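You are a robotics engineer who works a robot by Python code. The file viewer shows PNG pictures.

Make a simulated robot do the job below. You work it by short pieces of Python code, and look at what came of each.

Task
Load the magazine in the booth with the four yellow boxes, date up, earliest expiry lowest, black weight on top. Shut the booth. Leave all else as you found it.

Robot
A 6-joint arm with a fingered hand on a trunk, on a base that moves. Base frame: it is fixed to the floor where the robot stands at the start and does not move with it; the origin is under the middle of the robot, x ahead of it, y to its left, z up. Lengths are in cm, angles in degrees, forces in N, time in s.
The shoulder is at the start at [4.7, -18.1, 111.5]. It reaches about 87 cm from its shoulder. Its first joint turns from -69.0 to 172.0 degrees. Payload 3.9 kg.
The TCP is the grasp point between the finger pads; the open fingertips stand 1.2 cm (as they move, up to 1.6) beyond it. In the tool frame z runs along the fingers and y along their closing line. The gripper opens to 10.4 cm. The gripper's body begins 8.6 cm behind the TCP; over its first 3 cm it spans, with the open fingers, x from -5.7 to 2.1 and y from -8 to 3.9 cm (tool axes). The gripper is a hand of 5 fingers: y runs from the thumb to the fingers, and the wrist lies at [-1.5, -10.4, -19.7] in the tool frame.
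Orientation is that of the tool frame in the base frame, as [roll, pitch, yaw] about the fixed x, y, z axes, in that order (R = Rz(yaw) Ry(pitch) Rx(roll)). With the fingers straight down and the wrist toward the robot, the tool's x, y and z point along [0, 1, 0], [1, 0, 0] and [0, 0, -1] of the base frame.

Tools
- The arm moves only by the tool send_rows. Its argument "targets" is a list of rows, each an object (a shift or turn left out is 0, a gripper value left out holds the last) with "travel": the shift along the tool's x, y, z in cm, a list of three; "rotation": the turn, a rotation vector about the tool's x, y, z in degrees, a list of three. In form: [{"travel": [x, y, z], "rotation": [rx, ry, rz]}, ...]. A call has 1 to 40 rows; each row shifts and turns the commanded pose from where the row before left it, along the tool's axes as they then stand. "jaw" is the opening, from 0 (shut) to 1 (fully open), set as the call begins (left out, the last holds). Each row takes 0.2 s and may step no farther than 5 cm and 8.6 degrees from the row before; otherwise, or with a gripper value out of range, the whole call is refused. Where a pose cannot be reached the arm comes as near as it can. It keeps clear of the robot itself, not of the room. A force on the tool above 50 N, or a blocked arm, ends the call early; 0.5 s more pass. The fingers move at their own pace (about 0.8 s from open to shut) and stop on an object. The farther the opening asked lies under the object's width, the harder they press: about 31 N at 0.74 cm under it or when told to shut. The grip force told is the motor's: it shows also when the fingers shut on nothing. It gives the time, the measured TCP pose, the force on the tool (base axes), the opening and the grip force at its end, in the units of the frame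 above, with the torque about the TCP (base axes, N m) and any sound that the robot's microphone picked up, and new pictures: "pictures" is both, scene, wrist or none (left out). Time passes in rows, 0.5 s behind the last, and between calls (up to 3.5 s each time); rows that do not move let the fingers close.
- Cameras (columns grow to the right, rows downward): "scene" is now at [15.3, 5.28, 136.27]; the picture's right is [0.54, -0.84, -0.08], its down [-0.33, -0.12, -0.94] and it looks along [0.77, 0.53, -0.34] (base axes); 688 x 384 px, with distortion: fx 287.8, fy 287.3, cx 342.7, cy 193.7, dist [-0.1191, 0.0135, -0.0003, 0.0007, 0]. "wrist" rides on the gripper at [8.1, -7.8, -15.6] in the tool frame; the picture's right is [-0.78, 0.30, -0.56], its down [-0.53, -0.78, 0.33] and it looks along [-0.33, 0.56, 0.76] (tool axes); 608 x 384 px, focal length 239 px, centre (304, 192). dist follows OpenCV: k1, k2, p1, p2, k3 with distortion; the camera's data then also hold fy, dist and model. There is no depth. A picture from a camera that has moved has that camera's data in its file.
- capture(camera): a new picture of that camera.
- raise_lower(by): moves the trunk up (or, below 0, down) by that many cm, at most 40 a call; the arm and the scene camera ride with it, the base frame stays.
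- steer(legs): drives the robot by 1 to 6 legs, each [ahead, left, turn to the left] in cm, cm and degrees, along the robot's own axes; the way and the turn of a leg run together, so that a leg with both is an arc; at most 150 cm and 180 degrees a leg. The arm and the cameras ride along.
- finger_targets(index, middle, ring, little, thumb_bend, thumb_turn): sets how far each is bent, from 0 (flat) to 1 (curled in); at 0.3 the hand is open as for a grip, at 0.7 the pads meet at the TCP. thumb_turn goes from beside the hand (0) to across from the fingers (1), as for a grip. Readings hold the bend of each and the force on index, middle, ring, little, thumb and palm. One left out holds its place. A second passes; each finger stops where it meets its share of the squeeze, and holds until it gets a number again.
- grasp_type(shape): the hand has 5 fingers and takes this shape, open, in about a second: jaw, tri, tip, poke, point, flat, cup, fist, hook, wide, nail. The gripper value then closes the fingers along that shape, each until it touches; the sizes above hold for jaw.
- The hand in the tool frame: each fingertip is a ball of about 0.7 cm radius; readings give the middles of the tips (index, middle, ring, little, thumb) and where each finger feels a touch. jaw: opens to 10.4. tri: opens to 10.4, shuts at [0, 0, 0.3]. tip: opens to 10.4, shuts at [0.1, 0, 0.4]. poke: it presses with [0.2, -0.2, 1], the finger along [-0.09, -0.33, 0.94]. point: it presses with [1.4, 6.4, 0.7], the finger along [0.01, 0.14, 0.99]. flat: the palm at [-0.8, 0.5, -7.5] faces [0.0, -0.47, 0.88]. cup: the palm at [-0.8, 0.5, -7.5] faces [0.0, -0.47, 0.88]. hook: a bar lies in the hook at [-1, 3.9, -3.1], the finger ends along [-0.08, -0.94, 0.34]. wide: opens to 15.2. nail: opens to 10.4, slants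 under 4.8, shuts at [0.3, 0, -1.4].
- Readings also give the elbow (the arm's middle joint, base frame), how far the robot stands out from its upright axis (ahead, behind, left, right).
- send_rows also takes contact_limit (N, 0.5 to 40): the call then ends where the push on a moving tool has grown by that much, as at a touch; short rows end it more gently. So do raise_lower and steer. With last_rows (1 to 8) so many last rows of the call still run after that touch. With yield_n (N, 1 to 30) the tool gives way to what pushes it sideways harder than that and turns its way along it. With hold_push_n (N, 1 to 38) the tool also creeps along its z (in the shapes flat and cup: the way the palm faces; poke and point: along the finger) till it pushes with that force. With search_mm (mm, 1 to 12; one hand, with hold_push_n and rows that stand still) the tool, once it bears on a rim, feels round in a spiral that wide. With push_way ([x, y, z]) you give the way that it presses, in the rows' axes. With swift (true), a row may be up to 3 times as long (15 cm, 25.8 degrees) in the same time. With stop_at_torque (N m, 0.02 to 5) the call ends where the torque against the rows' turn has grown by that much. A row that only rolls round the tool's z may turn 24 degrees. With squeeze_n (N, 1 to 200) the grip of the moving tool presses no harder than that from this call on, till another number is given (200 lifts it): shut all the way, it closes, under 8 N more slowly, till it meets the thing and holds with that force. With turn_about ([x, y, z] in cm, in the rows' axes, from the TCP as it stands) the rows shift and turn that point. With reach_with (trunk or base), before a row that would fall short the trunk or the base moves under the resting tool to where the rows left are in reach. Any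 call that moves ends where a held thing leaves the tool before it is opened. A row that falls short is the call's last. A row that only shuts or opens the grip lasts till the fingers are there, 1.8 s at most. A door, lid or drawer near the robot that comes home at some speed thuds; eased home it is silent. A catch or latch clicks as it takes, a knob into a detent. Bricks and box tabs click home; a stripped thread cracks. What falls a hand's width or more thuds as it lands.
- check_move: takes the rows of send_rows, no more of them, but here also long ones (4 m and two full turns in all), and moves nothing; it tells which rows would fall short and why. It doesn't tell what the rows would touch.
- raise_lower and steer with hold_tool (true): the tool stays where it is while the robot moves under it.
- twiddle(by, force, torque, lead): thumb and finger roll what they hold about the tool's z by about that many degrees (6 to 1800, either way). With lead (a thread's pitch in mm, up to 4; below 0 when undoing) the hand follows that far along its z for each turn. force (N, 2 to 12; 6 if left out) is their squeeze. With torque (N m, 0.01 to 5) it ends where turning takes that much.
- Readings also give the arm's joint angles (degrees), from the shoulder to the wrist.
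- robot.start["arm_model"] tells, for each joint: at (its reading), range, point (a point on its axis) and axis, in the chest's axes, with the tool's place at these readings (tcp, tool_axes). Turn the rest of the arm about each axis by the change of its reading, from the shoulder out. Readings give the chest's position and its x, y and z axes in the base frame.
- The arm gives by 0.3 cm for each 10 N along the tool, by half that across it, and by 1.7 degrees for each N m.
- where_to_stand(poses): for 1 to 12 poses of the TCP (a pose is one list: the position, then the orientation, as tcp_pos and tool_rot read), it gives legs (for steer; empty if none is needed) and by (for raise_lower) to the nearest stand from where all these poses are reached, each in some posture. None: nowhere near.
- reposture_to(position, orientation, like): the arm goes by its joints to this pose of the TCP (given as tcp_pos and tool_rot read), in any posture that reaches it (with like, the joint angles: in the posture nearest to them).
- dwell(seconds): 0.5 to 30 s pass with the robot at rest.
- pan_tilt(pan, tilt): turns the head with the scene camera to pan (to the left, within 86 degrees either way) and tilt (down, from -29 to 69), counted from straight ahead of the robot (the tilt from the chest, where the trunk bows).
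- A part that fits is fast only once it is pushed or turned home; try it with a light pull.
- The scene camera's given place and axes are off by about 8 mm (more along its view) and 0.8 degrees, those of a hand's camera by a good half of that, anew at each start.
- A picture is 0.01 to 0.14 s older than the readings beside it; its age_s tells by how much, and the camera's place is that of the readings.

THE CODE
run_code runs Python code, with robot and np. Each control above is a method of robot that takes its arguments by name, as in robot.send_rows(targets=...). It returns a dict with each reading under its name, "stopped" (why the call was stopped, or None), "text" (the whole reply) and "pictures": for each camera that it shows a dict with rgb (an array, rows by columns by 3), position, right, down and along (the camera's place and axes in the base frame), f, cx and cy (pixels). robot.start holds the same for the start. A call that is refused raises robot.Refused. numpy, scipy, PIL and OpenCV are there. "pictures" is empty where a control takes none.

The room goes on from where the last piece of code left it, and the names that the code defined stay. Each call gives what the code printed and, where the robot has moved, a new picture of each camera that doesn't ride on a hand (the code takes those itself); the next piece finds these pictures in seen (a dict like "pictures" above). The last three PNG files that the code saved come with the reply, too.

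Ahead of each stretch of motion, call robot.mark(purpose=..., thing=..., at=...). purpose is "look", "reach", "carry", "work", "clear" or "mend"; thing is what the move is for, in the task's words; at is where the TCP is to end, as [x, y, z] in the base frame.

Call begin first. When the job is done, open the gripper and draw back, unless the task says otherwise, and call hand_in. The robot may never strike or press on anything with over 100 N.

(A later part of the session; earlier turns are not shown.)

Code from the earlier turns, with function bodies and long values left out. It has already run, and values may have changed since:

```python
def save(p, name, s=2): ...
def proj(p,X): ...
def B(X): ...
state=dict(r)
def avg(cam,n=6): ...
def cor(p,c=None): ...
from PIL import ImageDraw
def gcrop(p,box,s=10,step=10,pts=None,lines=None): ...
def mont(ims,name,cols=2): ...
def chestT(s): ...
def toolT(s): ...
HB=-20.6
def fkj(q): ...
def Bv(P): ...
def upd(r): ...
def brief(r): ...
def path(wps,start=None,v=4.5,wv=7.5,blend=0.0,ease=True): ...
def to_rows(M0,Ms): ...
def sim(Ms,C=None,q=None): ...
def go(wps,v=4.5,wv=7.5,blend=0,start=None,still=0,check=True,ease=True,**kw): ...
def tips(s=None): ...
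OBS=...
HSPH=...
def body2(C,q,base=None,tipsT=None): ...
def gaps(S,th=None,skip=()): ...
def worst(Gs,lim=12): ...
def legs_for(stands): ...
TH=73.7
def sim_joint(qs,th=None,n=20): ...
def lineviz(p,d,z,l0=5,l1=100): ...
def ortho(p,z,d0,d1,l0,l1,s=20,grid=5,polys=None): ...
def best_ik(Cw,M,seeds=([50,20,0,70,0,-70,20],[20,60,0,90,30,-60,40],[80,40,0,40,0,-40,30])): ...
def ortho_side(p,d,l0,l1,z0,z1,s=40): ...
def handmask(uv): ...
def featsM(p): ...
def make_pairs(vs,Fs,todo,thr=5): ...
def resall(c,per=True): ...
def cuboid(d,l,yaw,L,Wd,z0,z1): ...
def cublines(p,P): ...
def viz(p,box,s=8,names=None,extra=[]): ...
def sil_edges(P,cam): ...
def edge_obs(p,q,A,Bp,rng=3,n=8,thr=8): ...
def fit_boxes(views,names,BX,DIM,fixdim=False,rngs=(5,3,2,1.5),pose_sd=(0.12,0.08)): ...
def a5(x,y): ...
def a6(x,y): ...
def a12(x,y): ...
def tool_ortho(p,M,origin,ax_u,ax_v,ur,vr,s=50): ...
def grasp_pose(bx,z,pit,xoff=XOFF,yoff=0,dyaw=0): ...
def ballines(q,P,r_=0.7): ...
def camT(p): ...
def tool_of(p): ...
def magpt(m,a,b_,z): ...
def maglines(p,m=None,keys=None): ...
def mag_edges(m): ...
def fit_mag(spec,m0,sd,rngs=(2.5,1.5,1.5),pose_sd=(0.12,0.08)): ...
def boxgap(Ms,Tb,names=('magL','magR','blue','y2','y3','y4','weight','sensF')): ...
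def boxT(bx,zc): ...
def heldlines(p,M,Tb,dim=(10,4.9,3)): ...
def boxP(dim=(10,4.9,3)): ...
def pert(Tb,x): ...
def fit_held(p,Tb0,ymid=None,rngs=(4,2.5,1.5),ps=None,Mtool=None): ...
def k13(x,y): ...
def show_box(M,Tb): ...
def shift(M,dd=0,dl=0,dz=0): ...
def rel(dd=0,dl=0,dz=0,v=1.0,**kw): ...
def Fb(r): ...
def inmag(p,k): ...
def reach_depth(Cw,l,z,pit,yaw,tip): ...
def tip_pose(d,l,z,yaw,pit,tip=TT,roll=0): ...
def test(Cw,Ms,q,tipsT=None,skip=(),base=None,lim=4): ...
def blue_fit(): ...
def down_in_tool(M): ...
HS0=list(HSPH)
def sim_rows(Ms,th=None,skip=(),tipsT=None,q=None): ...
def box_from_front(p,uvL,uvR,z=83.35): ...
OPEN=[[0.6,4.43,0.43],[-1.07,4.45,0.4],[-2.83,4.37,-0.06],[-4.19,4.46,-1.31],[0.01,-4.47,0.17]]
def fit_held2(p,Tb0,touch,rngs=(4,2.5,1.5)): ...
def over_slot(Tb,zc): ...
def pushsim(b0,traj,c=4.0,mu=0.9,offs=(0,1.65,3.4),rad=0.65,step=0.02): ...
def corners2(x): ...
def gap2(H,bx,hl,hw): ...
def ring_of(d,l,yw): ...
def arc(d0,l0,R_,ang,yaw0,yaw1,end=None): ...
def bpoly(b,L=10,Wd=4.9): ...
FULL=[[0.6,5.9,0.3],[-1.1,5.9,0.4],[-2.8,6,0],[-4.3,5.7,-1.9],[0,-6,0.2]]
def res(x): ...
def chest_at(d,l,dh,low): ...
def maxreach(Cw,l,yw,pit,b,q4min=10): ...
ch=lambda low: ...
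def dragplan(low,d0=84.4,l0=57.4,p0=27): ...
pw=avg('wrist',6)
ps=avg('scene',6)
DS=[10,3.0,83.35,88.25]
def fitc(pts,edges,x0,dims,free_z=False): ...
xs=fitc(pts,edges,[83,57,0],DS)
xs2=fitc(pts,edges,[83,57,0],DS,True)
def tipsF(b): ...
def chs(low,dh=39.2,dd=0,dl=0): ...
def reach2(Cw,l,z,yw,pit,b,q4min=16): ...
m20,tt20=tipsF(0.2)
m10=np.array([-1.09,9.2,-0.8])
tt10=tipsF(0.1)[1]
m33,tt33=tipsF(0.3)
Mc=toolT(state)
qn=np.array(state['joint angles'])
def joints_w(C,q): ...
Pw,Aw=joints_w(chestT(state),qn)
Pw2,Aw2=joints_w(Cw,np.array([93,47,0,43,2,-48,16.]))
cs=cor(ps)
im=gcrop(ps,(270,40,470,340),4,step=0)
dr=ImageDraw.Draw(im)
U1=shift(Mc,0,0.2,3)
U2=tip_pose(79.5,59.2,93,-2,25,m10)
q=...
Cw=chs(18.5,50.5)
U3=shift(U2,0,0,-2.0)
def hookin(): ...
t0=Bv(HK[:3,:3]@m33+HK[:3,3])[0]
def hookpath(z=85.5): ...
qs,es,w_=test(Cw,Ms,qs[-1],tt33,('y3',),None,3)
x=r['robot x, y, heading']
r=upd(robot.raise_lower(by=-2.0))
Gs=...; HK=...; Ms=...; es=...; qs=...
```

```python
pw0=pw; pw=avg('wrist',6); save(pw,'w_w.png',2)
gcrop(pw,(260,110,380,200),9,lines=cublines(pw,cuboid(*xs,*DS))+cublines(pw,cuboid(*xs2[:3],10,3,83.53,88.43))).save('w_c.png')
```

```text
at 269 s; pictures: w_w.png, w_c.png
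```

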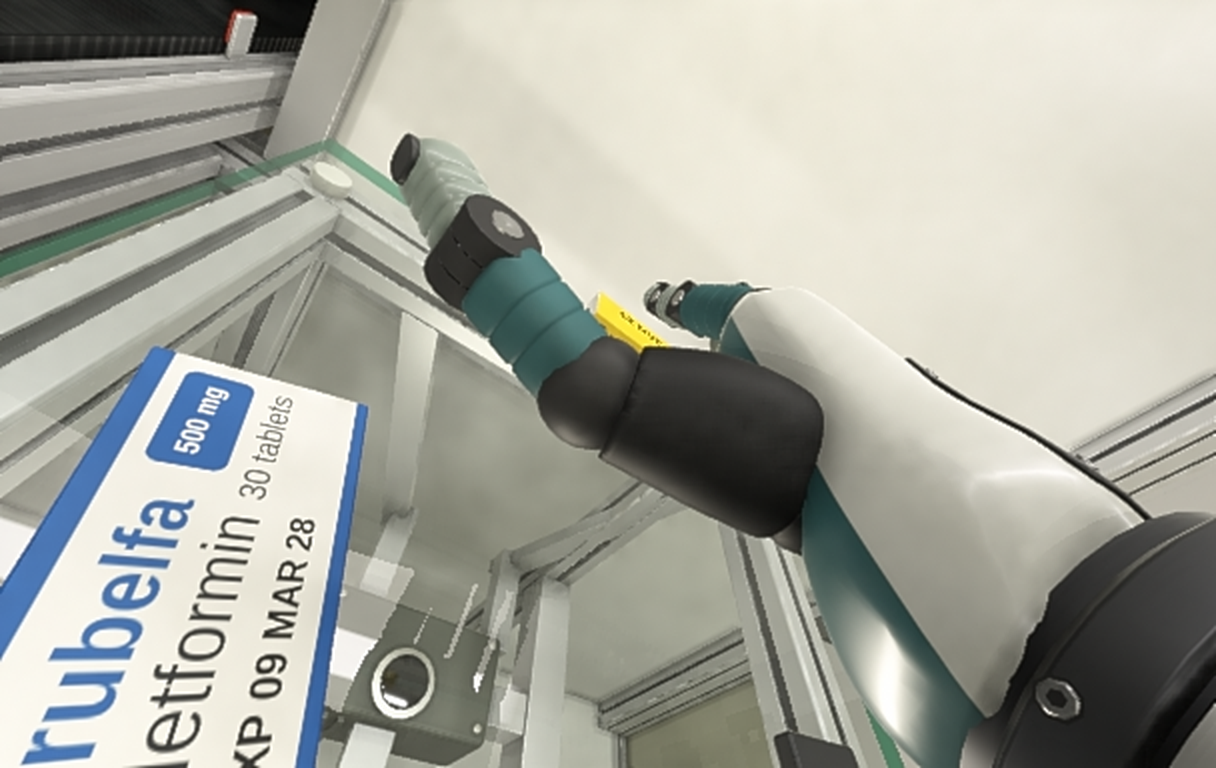

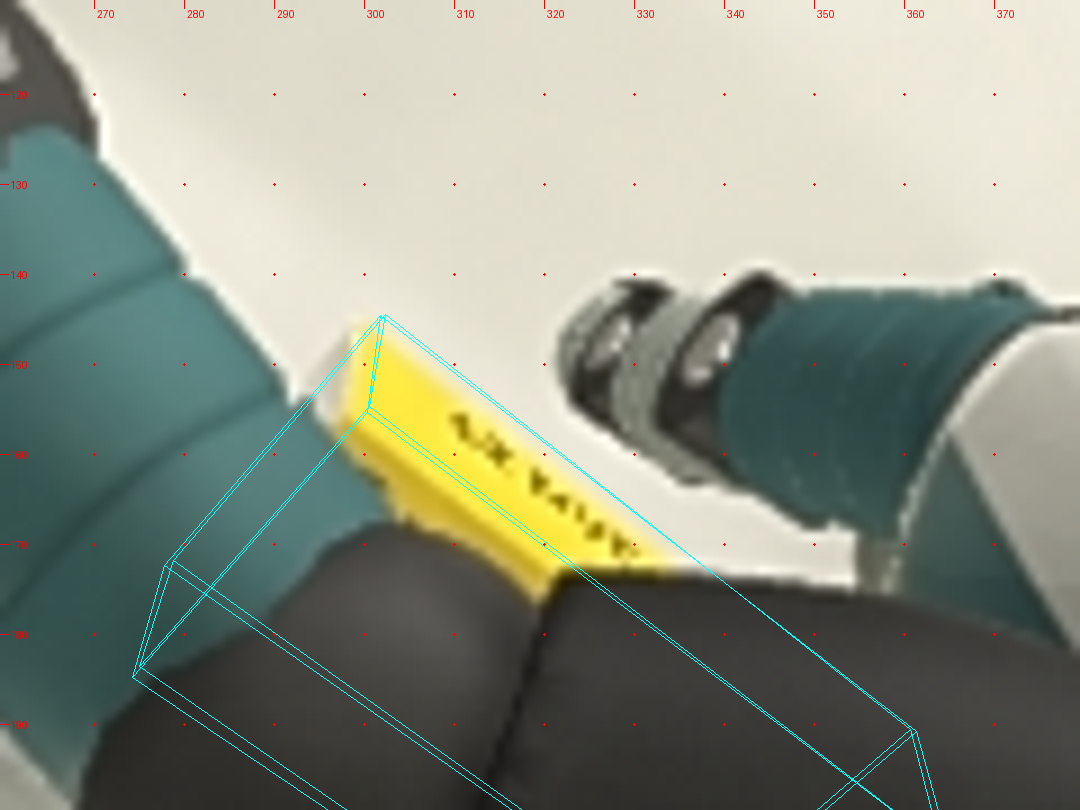

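```python
HK=tip_pose(86.05,57.6,87.2,1,33.5,m20); wp=hookin()
r=go(wp[:2],v=1.5,blend=0.5)
r=go(wp[2:],v=0.3,start=state['cmd'],contact_limit=2.5,ease=False,pictures='wrist')
print(np.round(Bv(tips()),2)); save(r['pictures']['wrist'],'x_w.png',2)
```

```text
t 270.7 stop None | tcp [79.7  58.75 84.24] rot [146.8, 0.1, 70.4] F [-0.3, -0.5, 0.5] Tq [-0.01, -0.01, -0.04] w 11.46 ff 0.0 [0.0, 0.0, 0.0, 0.0, 0.1, 0.0] q [106.5, 44.2, 0.0, 23.3, -5.4, -36.8, 12.1] trunk [-4.1, 41.6]
t 272.5 stop None | tcp [80.18 58.57 82.64] rot [146.8, 0.0, 70.5] F [0.5, 0.4, 0.1] Tq [-0.01, -0.01, 0.0] w 11.47 ff 0.0 [0.0, 0.0, 0.0, 0.0, 0.1, 0.1] q [111.3, 43.7, 0.0, 12.8, -9.2, -29.7, 12.7] trunk [-4.1, 41.6]
[[86.58 59.63 88.26]
 [87.62 57.71 88.37]
 [86.78 55.75 88.5 ]
 [84.59 53.46 89.55]
 [76.79 68.12 88.66]]
at 273 s; pictures: scene, x_w.png
```

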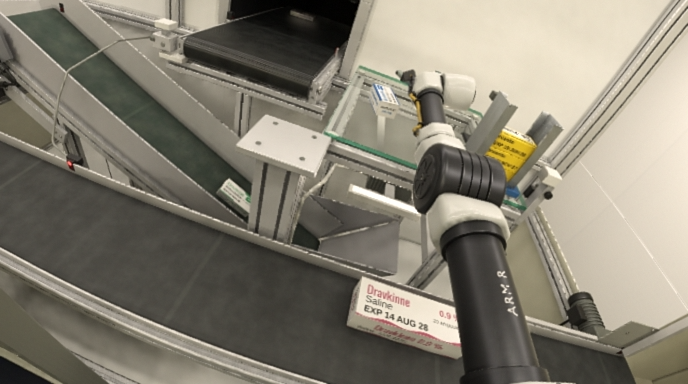

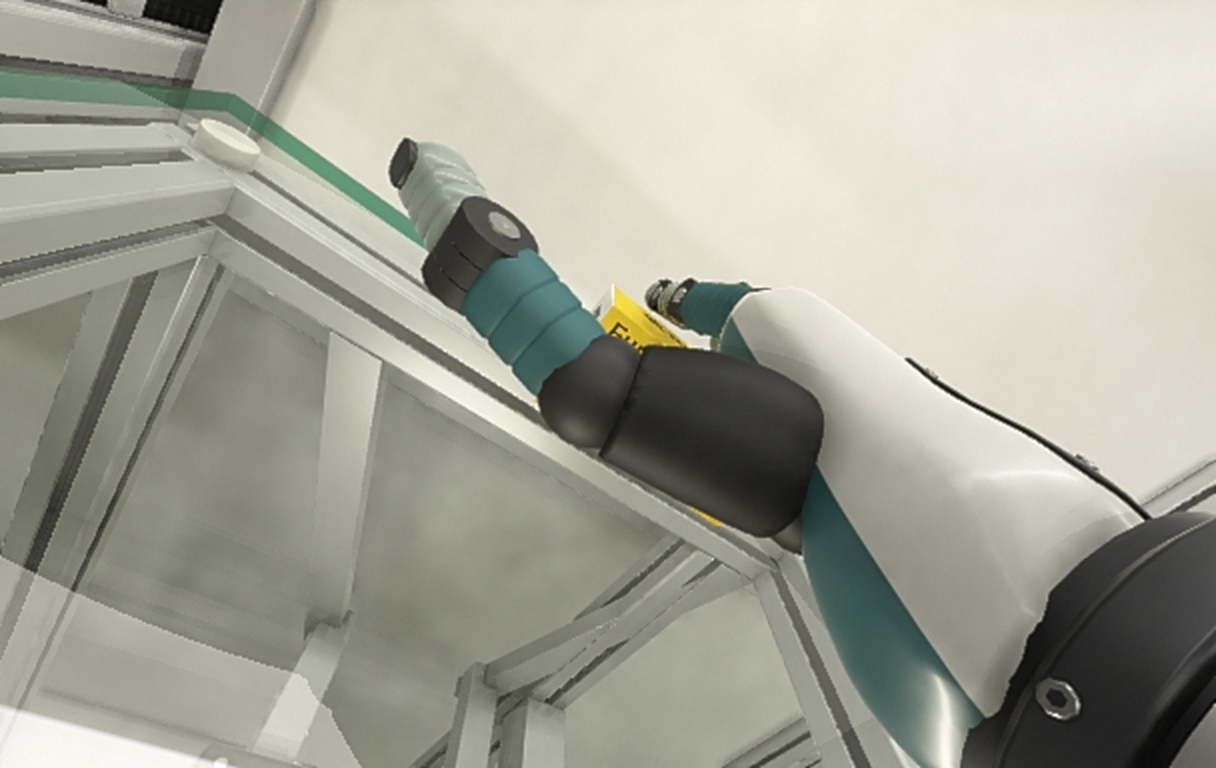

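```python
r=upd(robot.finger_targets(index=0.27,middle=0.29,ring=0.27)); brief(r)
print(np.round(Bv(tips()),2),state['bend']); Mt=toolT(state)
print([None if t is None else np.round(Bv(Mt[:3,:3]@np.array(t)+Mt[:3,3]),2) for t in (r.get('touch') or [])])
pw=avg('wrist',4); save(pw,'y_w.png',2)
```

```text
t 273.8 stop None | tcp [80.09 58.66 83.29] rot [146.0, -0.1, 70.6] F [2.4, -0.1, 7.9] Tq [-0.06, -0.26, 0.03] w 11.41 ff 4.0 [8.3, 0.0, 0.0, 0.0, 0.1, 0.1] q [111.3, 43.7, 0.0, 13.1, -9.3, -29.2, 12.8] trunk [-4.1, 41.6]
    mean force [1.59, 0.25, 4.95]
    touch [[0.65, 5.84, -1.46], None, None, None, None]
[[85.92 59.3  87.51]
 [85.59 57.65 86.49]
 [85.4  55.98 86.88]
 [84.41 53.54 90.25]
 [76.59 68.19 89.28]] [0.2, 0.28, 0.27, 0.02, 0.39, 0.11]
[array([[84.1 , 59.39, 87.77]]), None, None, None, None]
at 274 s; pictures: scene, y_w.png
```

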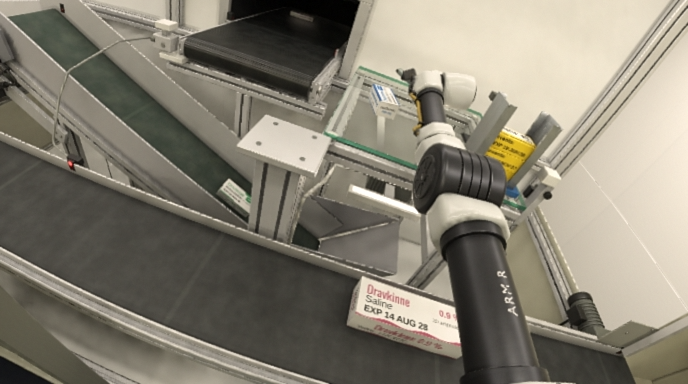

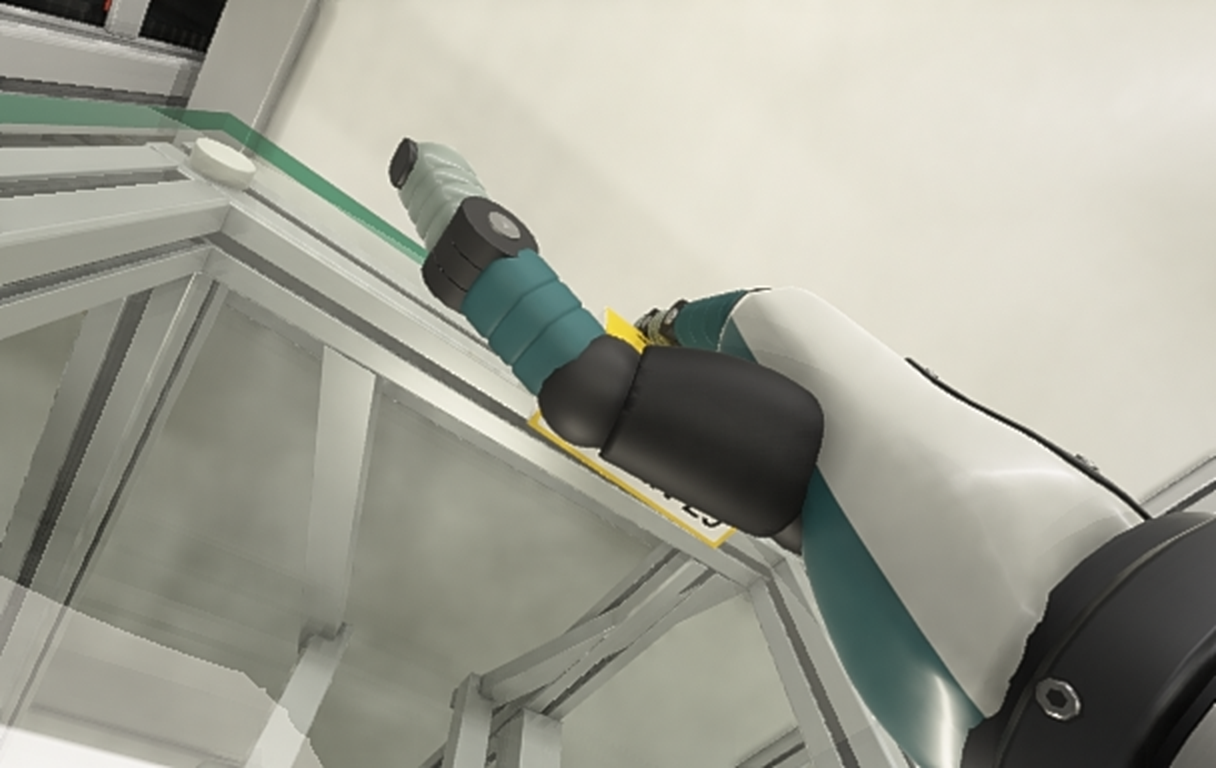

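```python
m29=np.array(state['fingertips'][1]); t0=Bv(HK[:3,:3]@m29+HK[:3,3])[0]; print(np.round(m29,2),np.round(t0,2))
zz=t0[2]+0.1
H1=tip_pose(t0[0]-1.5,57.7,zz,0,28.5,m29); H2=tip_pose(79.5,58,zz,-2.5,20.5,m29); H3=tip_pose(73,58.4,zz,-5,13,m29); H4=tip_pose(62.7,58.8,zz,-9,8,m29)
robot.mark(purpose='work',thing='yellow box 07 JAN 29',at=[float(x) for x in H4[:3,3]])
r=go([H1,H2],v=0.5,start=HK,contact_limit=10,pictures='wrist')
print(np.round(Bv(tips()),2),state['bend']); Mt=toolT(state)
print([None if t is None else np.round(Bv(Mt[:3,:3]@np.array(t)+Mt[:3,3]),2) for t in (r.get('touch') or [])])
save(r['pictures']['wrist'],'z_w.png',2)
```

```text
[-1.12  6.33  0.41] [85.24 57.53 86.08]
t 277.8 stop None | tcp [73.81 59.35 84.06] rot [159.4, 0.2, 66.8] F [0.6, 0.4, 0.3] Tq [-0.04, 0.0, 0.0] w 11.22 ff 0.2 [0.2, 0.0, 0.1, 0.0, 0.1, 0.0] q [96.3, 44.8, 0.0, 46.7, -1.2, -66.2, 17.0] trunk [-4.1, 41.6]
[[79.2  59.43 85.61]
 [79.83 57.96 85.91]
 [79.64 56.28 86.5 ]
 [79.29 53.92 89.88]
 [72.43 69.06 90.6 ]] [0.32, 0.28, 0.27, 0.02, 0.39, 0.11]
[]
at 278 s; pictures: scene, z_w.png
```

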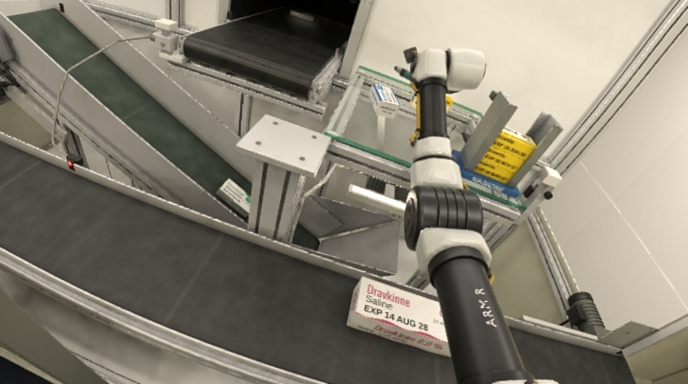

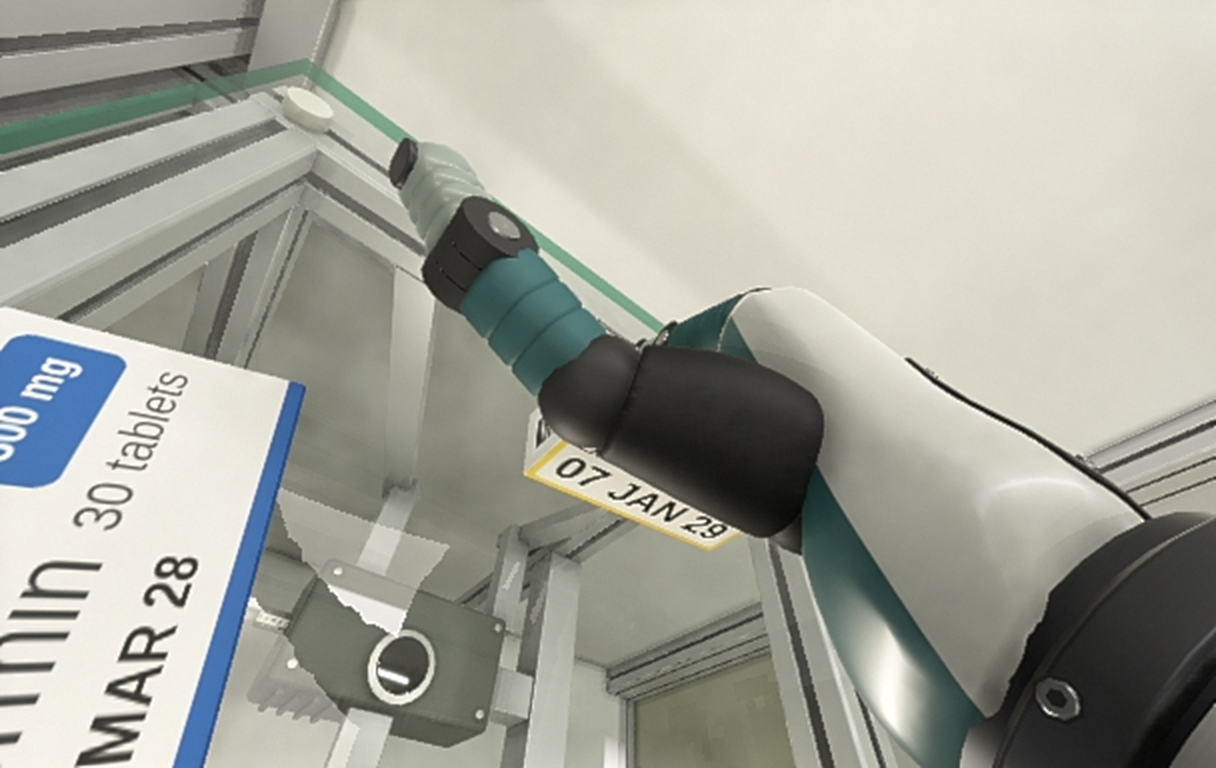

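```python
pw=avg('wrist',5); cw=cor(pw)
xs=fitc({0:(261.8,235.8),1:(355,274.2)},[],[77,58,0],DS)
gcrop(pw,(250,190,390,290),8,lines=cublines(pw,cuboid(*xs,*DS))).save('aa_c.png')
print(np.round(state['fingertips'],2))
```

```text
[74.93 57.69  5.89] [-0.1 -0.   0.2 -0. ]
[[ 0.32  5.58  0.44]
 [-1.12  6.33  0.41]
 [-2.81  6.44 -0.18]
 [-5.2   7.39 -3.42]
 [ 9.61  0.61 -6.79]]
at 278 s; pictures: aa_c.png
```

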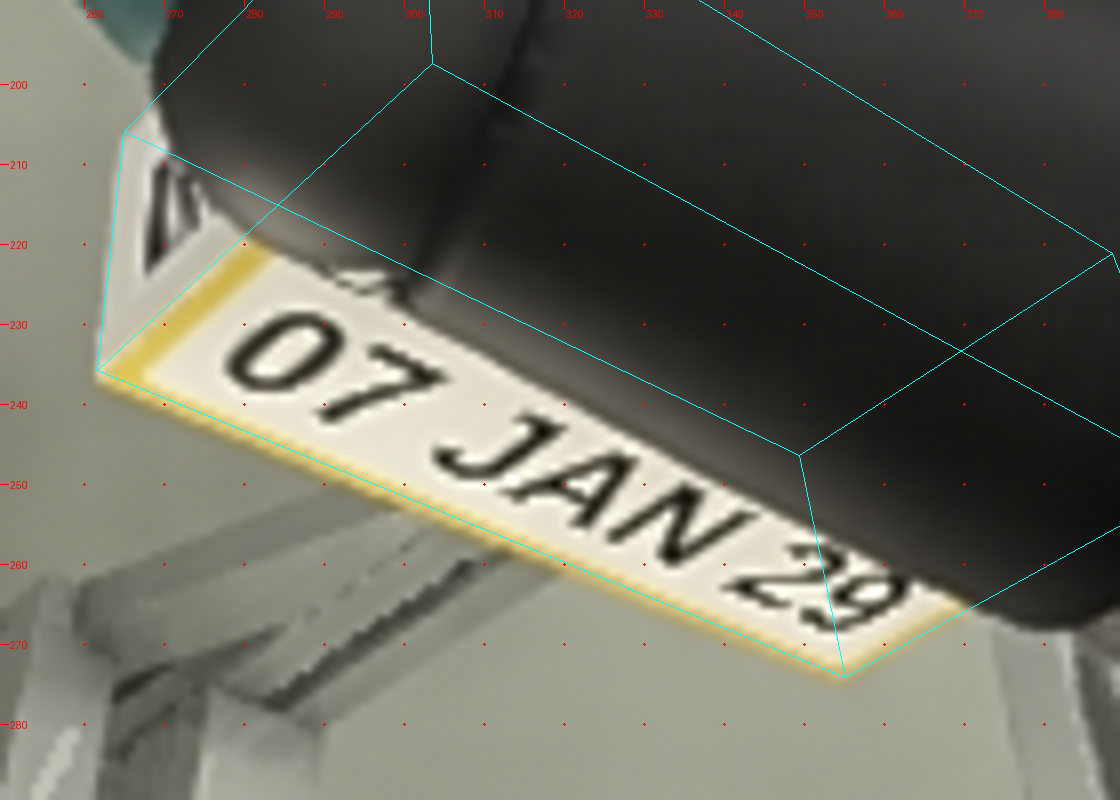

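```python
r=upd(robot.finger_targets(index=0.27,middle=0.28,ring=0.3)); brief(r); print(np.round(state['fingertips'],2))
H3=tip_pose(73,58.2,zz,-4.5,13,m29); H4=tip_pose(62.5,58.8,zz,-7,8,m29)
M0,Ms=path([H3,H4],H2,0.6,7.5,0,True); qs,es,Gs=sim_rows(Ms,TH,('y3',)); print(len(Ms),worst(Gs,2.5),np.round(qs[-1]))
r=go([H3,H4],v=0.6,start=H2,contact_limit=5,pictures='wrist')
print(np.round(Bv(tips()),2),state['bend'])
pw=avg('wrist',5); save(pw,'ab_w.png',2)
```

```text
t 278.8 stop None | tcp [73.58 59.39 84.13] rot [159.4, 0.2, 66.7] F [0.1, 0.4, -0.2] Tq [0.01, 0.0, 0.0] w 11.13 ff 0.0 [0.0, 0.1, 0.1, 0.1, 0.1, 0.0] q [96.1, 44.9, 0.0, 47.0, -1.1, -66.4, 17.1] trunk [-4.1, 41.6]
    mean force [-0.15, -0.14, 0.06]
[[ 0.71  6.31  0.06]
 [-1.12  6.33  0.41]
 [-2.71  5.95 -0.03]
 [-5.2   7.39 -3.42]
 [ 9.61  0.61 -6.79]]
30 {'table': (0.9, 'elbow', 0), 'magL': (2.0, 'wrist', 3)} [  73.   55.    0.   95.   17. -110.   38.]
t 287.0 stop None | tcp [56.47 60.69 85.46] rot [172.2, -0.1, 62.4] F [-0.6, 0.3, 0.5] Tq [0.03, 0.01, 0.0] w 11.15 ff 0.0 [0.0, 0.0, 0.0, 0.0, 0.0, 0.0] q [73.7, 54.6, 0.0, 95.2, 16.8, -110.6, 37.4] trunk [-4.1, 41.6]
[[62.77 60.5  86.15]
 [62.61 58.81 85.91]
 [61.99 57.28 86.29]
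 [62.64 54.69 89.84]
 [57.32 70.26 92.29]] [0.27, 0.28, 0.3, 0.02, 0.39, 0.11]
at 287 s; pictures: scene, ab_w.png
```

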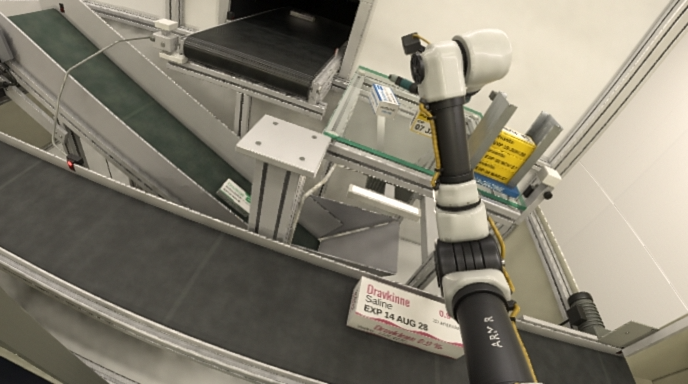

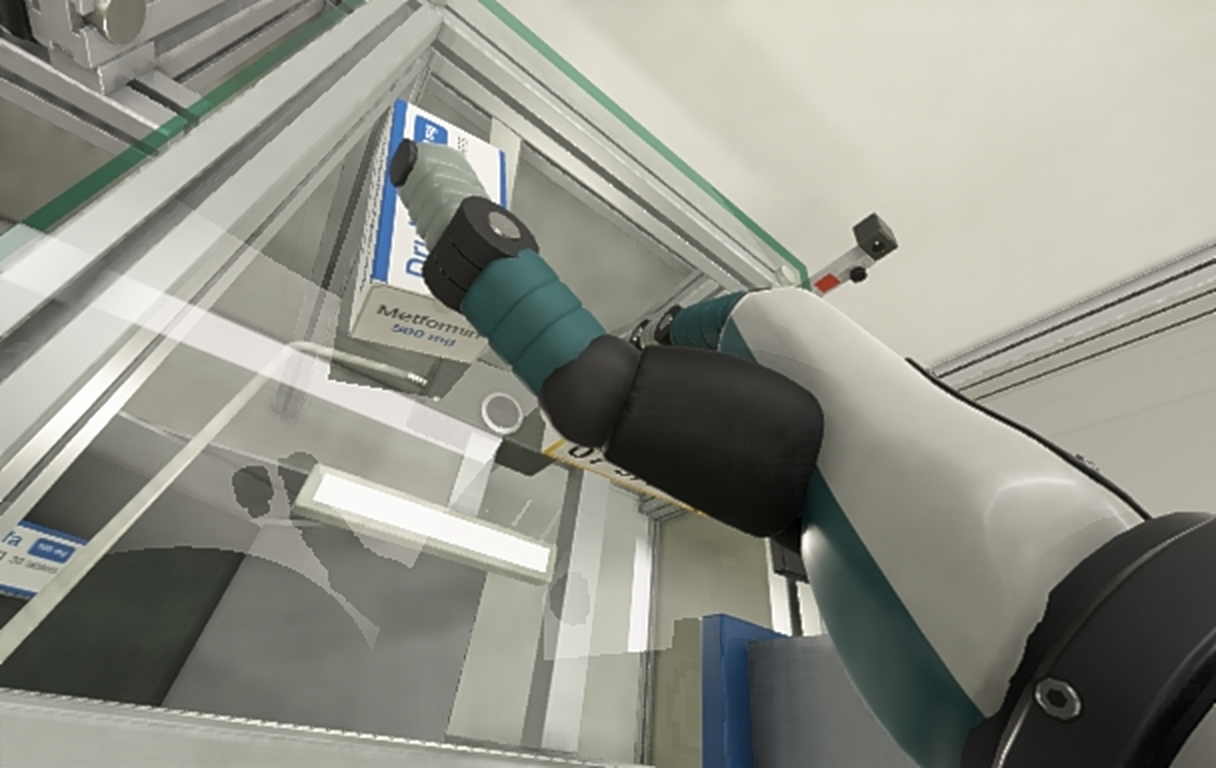

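```python
cw=cor(pw); ps=avg('scene',6)
gcrop(pw,(255,195,375,275),9).save('ac_c.png')
xs=fitc({0:(270.3,226)},[((0,1),(352,257.3))],[60,58,-10],DS)
mont([gcrop(pw,(255,165,385,275),7,lines=cublines(pw,cuboid(*xs,*DS))),gcrop(ps,(365,75,475,155),8,lines=cublines(ps,cuboid(*xs,*DS)))],'ac_c2.png')
t=np.radians(xs[2]); print('tips behind the back face',np.round((Bv(tips())[:3,:2]-xs[:2])@np.array([np.cos(t),np.sin(t)])-1.5,2))
```

```text
[59.59 57.82  3.02] [ 0.  0. -0.]
tips behind the back face [1.82 1.57 0.87]
at 287 s; pictures: ac_c.png, ac_c2.png
```

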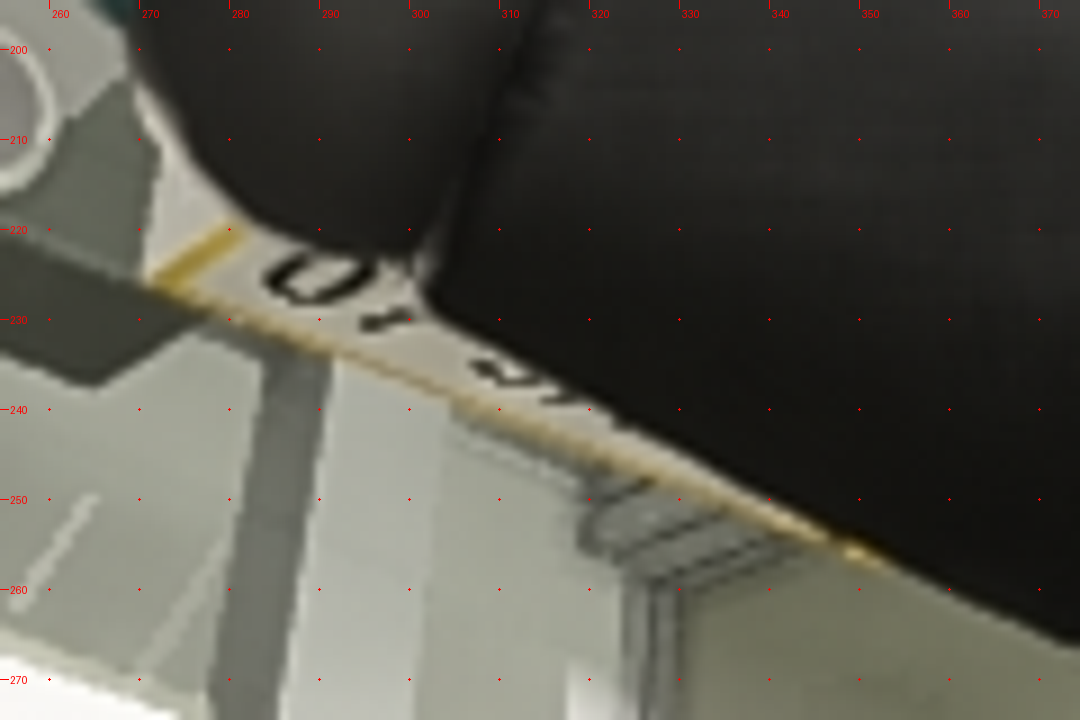

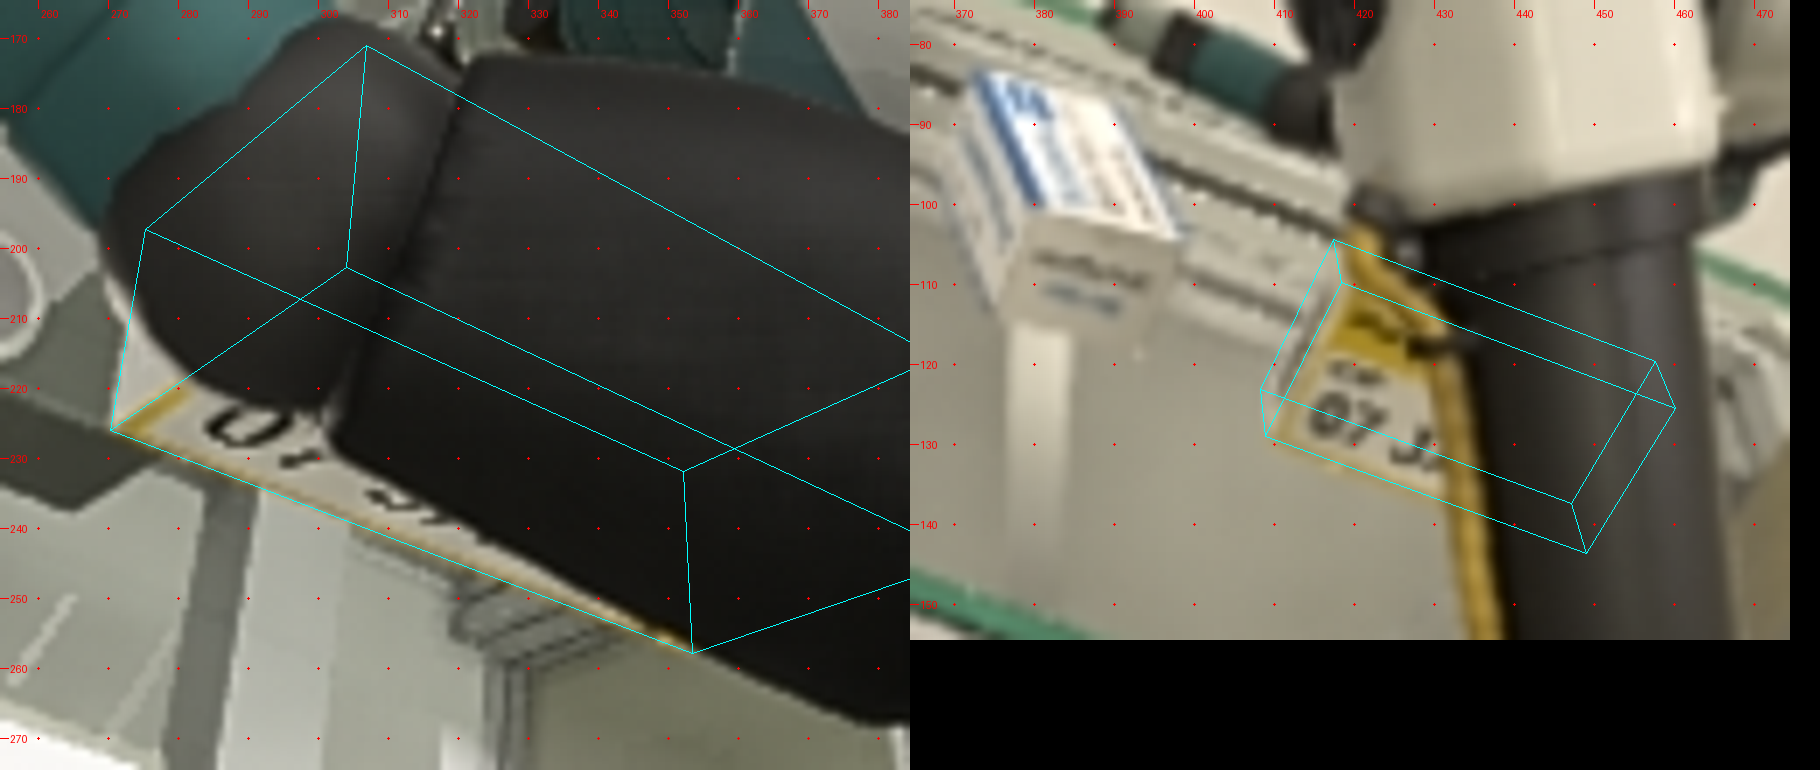

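```python
HSPH[:]=HS0; OBS['y3']=([58,52.7,82],[61.4,63,87.75])
mj=np.array([-1.15,5.89,0.33]); PIV=(61.2,82.77)
def arc(th,sh=0.0,yw=-7,l=58.7):
    t=np.radians(th); x=0.5+0.62*t; R_=5.62-sh
    return tip_pose(PIV[0]-x*np.cos(t)+R_*np.sin(t),l,PIV[1]+x*np.sin(t)+R_*np.cos(t),yw,8,mj)
Mc=toolT(state)
T0_=shift(Mc,0.6,0,0.8); T1_=shift(Mc,0.6,0,3.5); T2_=shift(arc(0),0,0,1.0); T3_=shift(arc(0),0,0,-0.5)
ARC=[arc(10,0.3),arc(20,0.35),arc(30,0.4),arc(40,0.4),arc(50,0.3),arc(60,0.1),tip_pose(66.6,58.5,86.1,-5,8,mj),tip_pose(68.2,58.2,86.0,-3,8,mj)]
M0,Ms=path([T0_,T1_,T2_,T3_]+ARC,None,1.0,7.5,0,False); qs,es,Gs=sim_rows(Ms,TH,('y3',),FULL); print(len(Ms),round(max(es),2),worst(Gs,2.5),np.round(qs.min(0)),np.round(qs.max(0)))
print(robot.check_move(targets=to_rows(M0,Ms))['text'][:200])
for yw in (3,0,-3):
    qs,es,w_=test(chestT(state),[grasp_pose([63.3,57.9,yw],z,8,xoff=1.6) for z in (85.1,88,92)],qs[-1],OPEN,('y3','table'),None,4); print(yw,w_,np.round(qs[0]))
```

```text
16 0.13 {'table': (0.9, 'tip', 15), 'magL': (2.0, 'hand', 15)} [  76.   50.    0.   77.    9. -115.   25.] [ 84.  54.   0.  96.  16. -99.  36.]
every row is in reach
fingertips at the last pose, as now bent (base frame): [[166.4, 6.4, 86.3], [165.8, 4.8, 86.0], [164.8, 3.5, 86.4], [164.6, 0.9, 89.9], [164.0, 17.3, 92.3]]
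3 {'magL': (1.0, 'hand', 0)} [ 83.  53.   0.  76.  19. -96.  20.]
0 {'magL': (1.4, 'hand', 0)} [ 84.  52.   0.  75.  15. -96.  22.]
-3 {'magL': (1.9, 'hand', 0)} [ 84.  50.   0.  74.  11. -97.  23.]
at 287 s; pictures: scene
```

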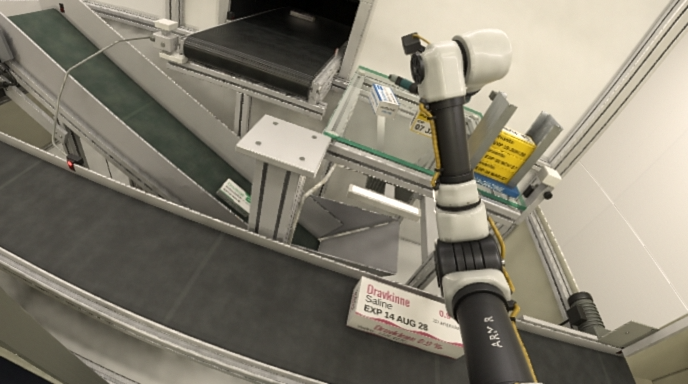

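```python
def arc(th,sh=0.0,yw=-7,l=58.7):
    t=np.radians(th); x=0.5+0.62*t; R_=5.62-sh
    return tip_pose(PIV[0]-x*np.cos(t)+R_*np.sin(t),l,PIV[1]+x*np.sin(t)+R_*np.cos(t),yw,12-4*th/60,mj)
T0_=shift(Mc,0.7,0,0.8); T1_=tip_pose(62.9,58.7,89.0,-7,11,mj); T2_=shift(arc(0),0,0,0.9); T3_=shift(arc(0),0,0,-0.6)
M0,Ms=path([T0_,T1_,T2_,T3_],None,1.0,7.5,0,False); qs,es,Gs=sim_rows(Ms,TH,('y3',),FULL); print(len(Ms),round(max(es),2),worst(Gs,2.5),np.round(qs.min(0)))
robot.mark(purpose='mend',thing='yellow box 07 JAN 29',at=[float(x) for x in arc(60)[:3,3]])
r=go([T0_,T1_,T2_],v=0.9,blend=0.5,jaw=1.0,still=1)
pw=avg('wrist',5); save(pw,'ad_w.png',2); print(np.round(Bv(tips()),2))
_,nb_,_=fit_boxes([pw],['y3'],{'y3':list(xs)},DS,fixdim=True,rngs=(4,2.5,1.5))
gcrop(pw,(235,165,385,295),8,lines=cublines(pw,cuboid(*nb_['y3'],*DS))).save('ad_c.png')
```

```text
7 0.02 {'table': (1.6, 'tip', 0)} [  69.   52.    0.   92.   12. -111.   33.]
t 288.8 stop None | tcp [55.07 60.54 88.41] rot [167.9, 0.2, 62.4] F [-0.1, 0.4, 0.4] Tq [0.03, -0.01, -0.07] w 9.45 ff 0.1 [0.0, 0.1, 0.0, 0.1, 0.0, 0.1] q [74.9, 54.9, 0.0, 99.8, 14.6, -112.7, 36.8] trunk [-4.1, 41.6]
[[60.77 60.44 89.34]
 [60.76 58.76 89.26]
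 [60.51 57.15 89.7 ]
 [59.57 55.64 91.46]
 [49.29 61.27 87.11]]
dim [10.    3.   83.35 88.25] {'y3': array([59.61, 57.87,  5.24])} med px 0.03667516933556586
at 291 s; pictures: scene, ad_w.png, ad_c.png
```

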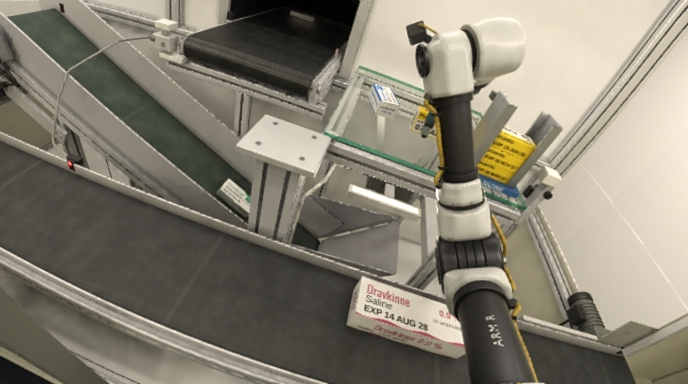

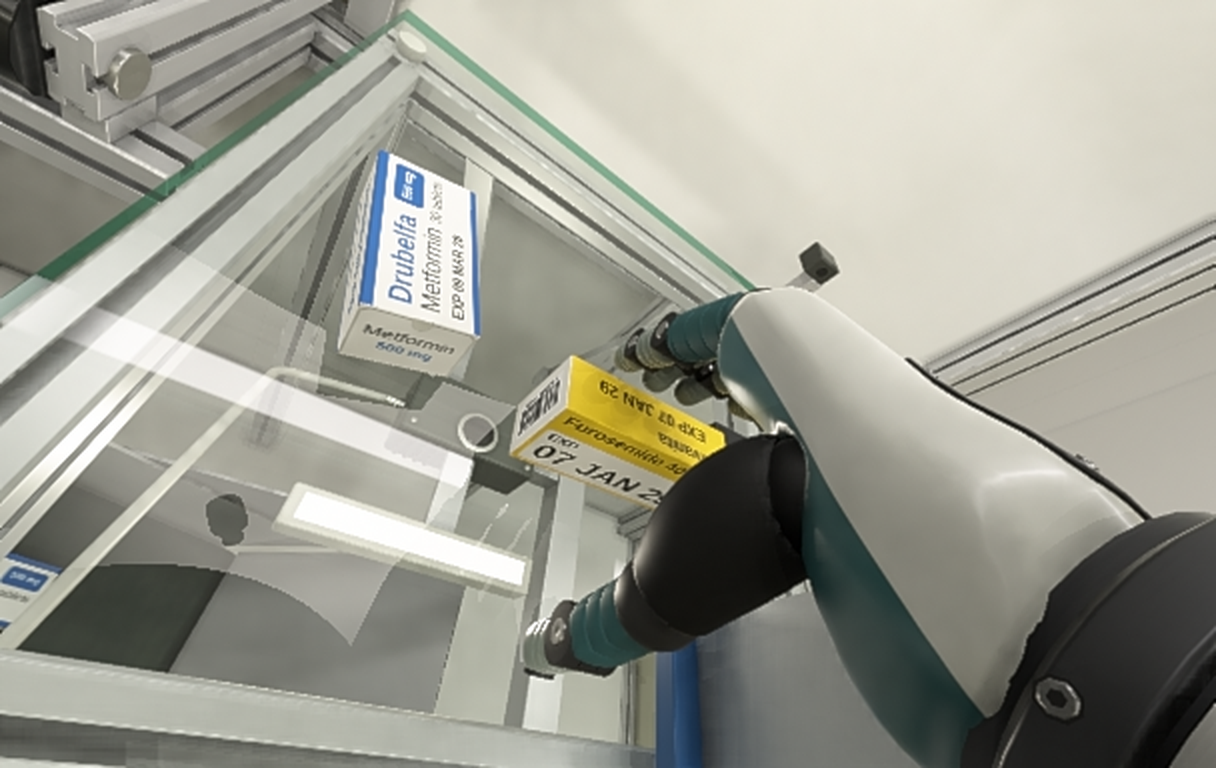

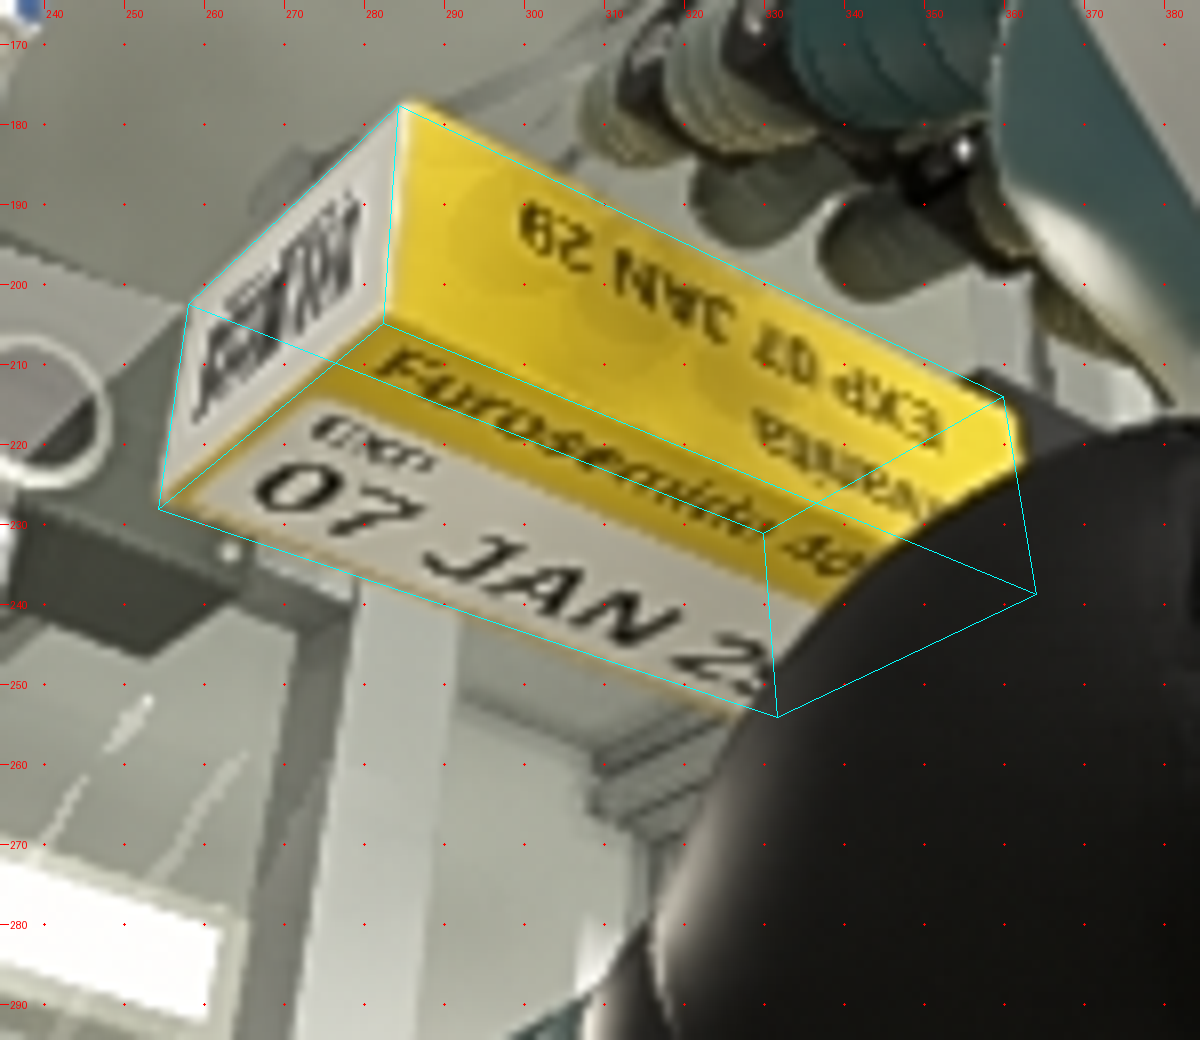

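```python
r=go([shift(T3_,-0.1,0,0)],v=0.25,start=state['cmd'],contact_limit=2.5,ease=False)
print(np.round(Bv(tips()),2)); Mt=toolT(state)
print([None if t is None else np.round(Bv(Mt[:3,:3]@np.array(t)+Mt[:3,3]),2) for t in (r.get('touch') or [])])
```

```text
t 295.0 stop stopped in row 6: the force on the tool changed by as much as was asked; the commanded pose now lies on the row's line, as far along as the tool got | tcp [55.11 60.48 87.55] rot [167.7, 0.2, 62.5] F [-0.3, 0.5, 2.1] Tq [-0.04, -0.1, -0.02] w 9.49 ff 0.0 [0.0, 1.3, 0.0, 0.0, 0.0, 0.1] q [71.6, 57.1, 0.0, 101.4, 17.2, -111.5, 39.8] trunk [-4.1, 41.6]
    touch [None, [-1.31, 6.23, 1.06], None, None, None]
[[60.8  60.39 88.5 ]
 [60.82 58.7  88.52]
 [60.55 57.1  88.86]
 [59.6  55.59 90.62]
 [49.33 61.19 86.23]]
[None, array([[61.22, 58.42, 87.85]]), None, None, None]
at 295 s; pictures: scene
```

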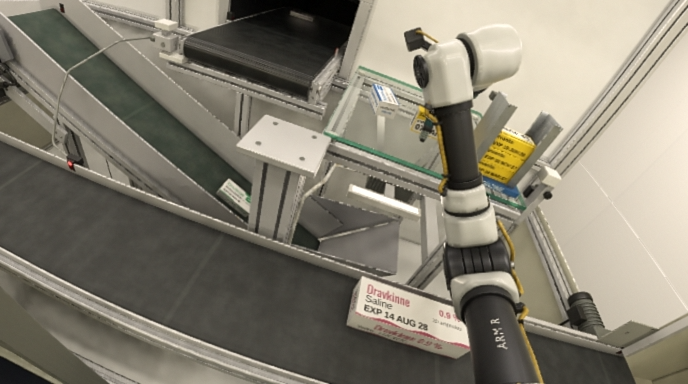

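```python
ARC=[arc(2,0.2),arc(10,0.3),arc(20,0.35),arc(30,0.4),arc(40,0.4),arc(50,0.3),arc(60,0.1),tip_pose(66.6,58.5,86.1,-5,8,mj),tip_pose(68.2,58.2,86.0,-3,8,mj)]
r=go(ARC,v=0.35,contact_limit=9,ease=False,still=2,pictures='wrist')
print(np.round(Bv(tips()),2)); print([l for l in r['text'].split('\n') if 'sound' in l or 'heard' in l])
pw=avg('wrist',5); save(pw,'ae_w.png',2)
```

```text
t 302.7 stop None | tcp [62.34 59.6  85.35] rot [172.1, 0.1, 66.2] F [-0.4, 0.1, -0.1] Tq [0.03, -0.01, 0.02] w 9.68 ff 0.1 [0.0, 0.1, 0.0, 0.0, 0.1, 0.1] q [83.4, 51.0, 0.0, 77.6, 12.3, -99.7, 24.8] trunk [-4.1, 41.6]
    mean force [0.31, 0.25, -0.12]
[[68.24 59.89 85.87]
 [68.2  58.14 85.74]
 [68.07 56.57 86.2 ]
 [67.36 54.99 88.02]
 [56.44 59.95 84.48]]
[]
at 305 s; pictures: scene, ae_w.png
```

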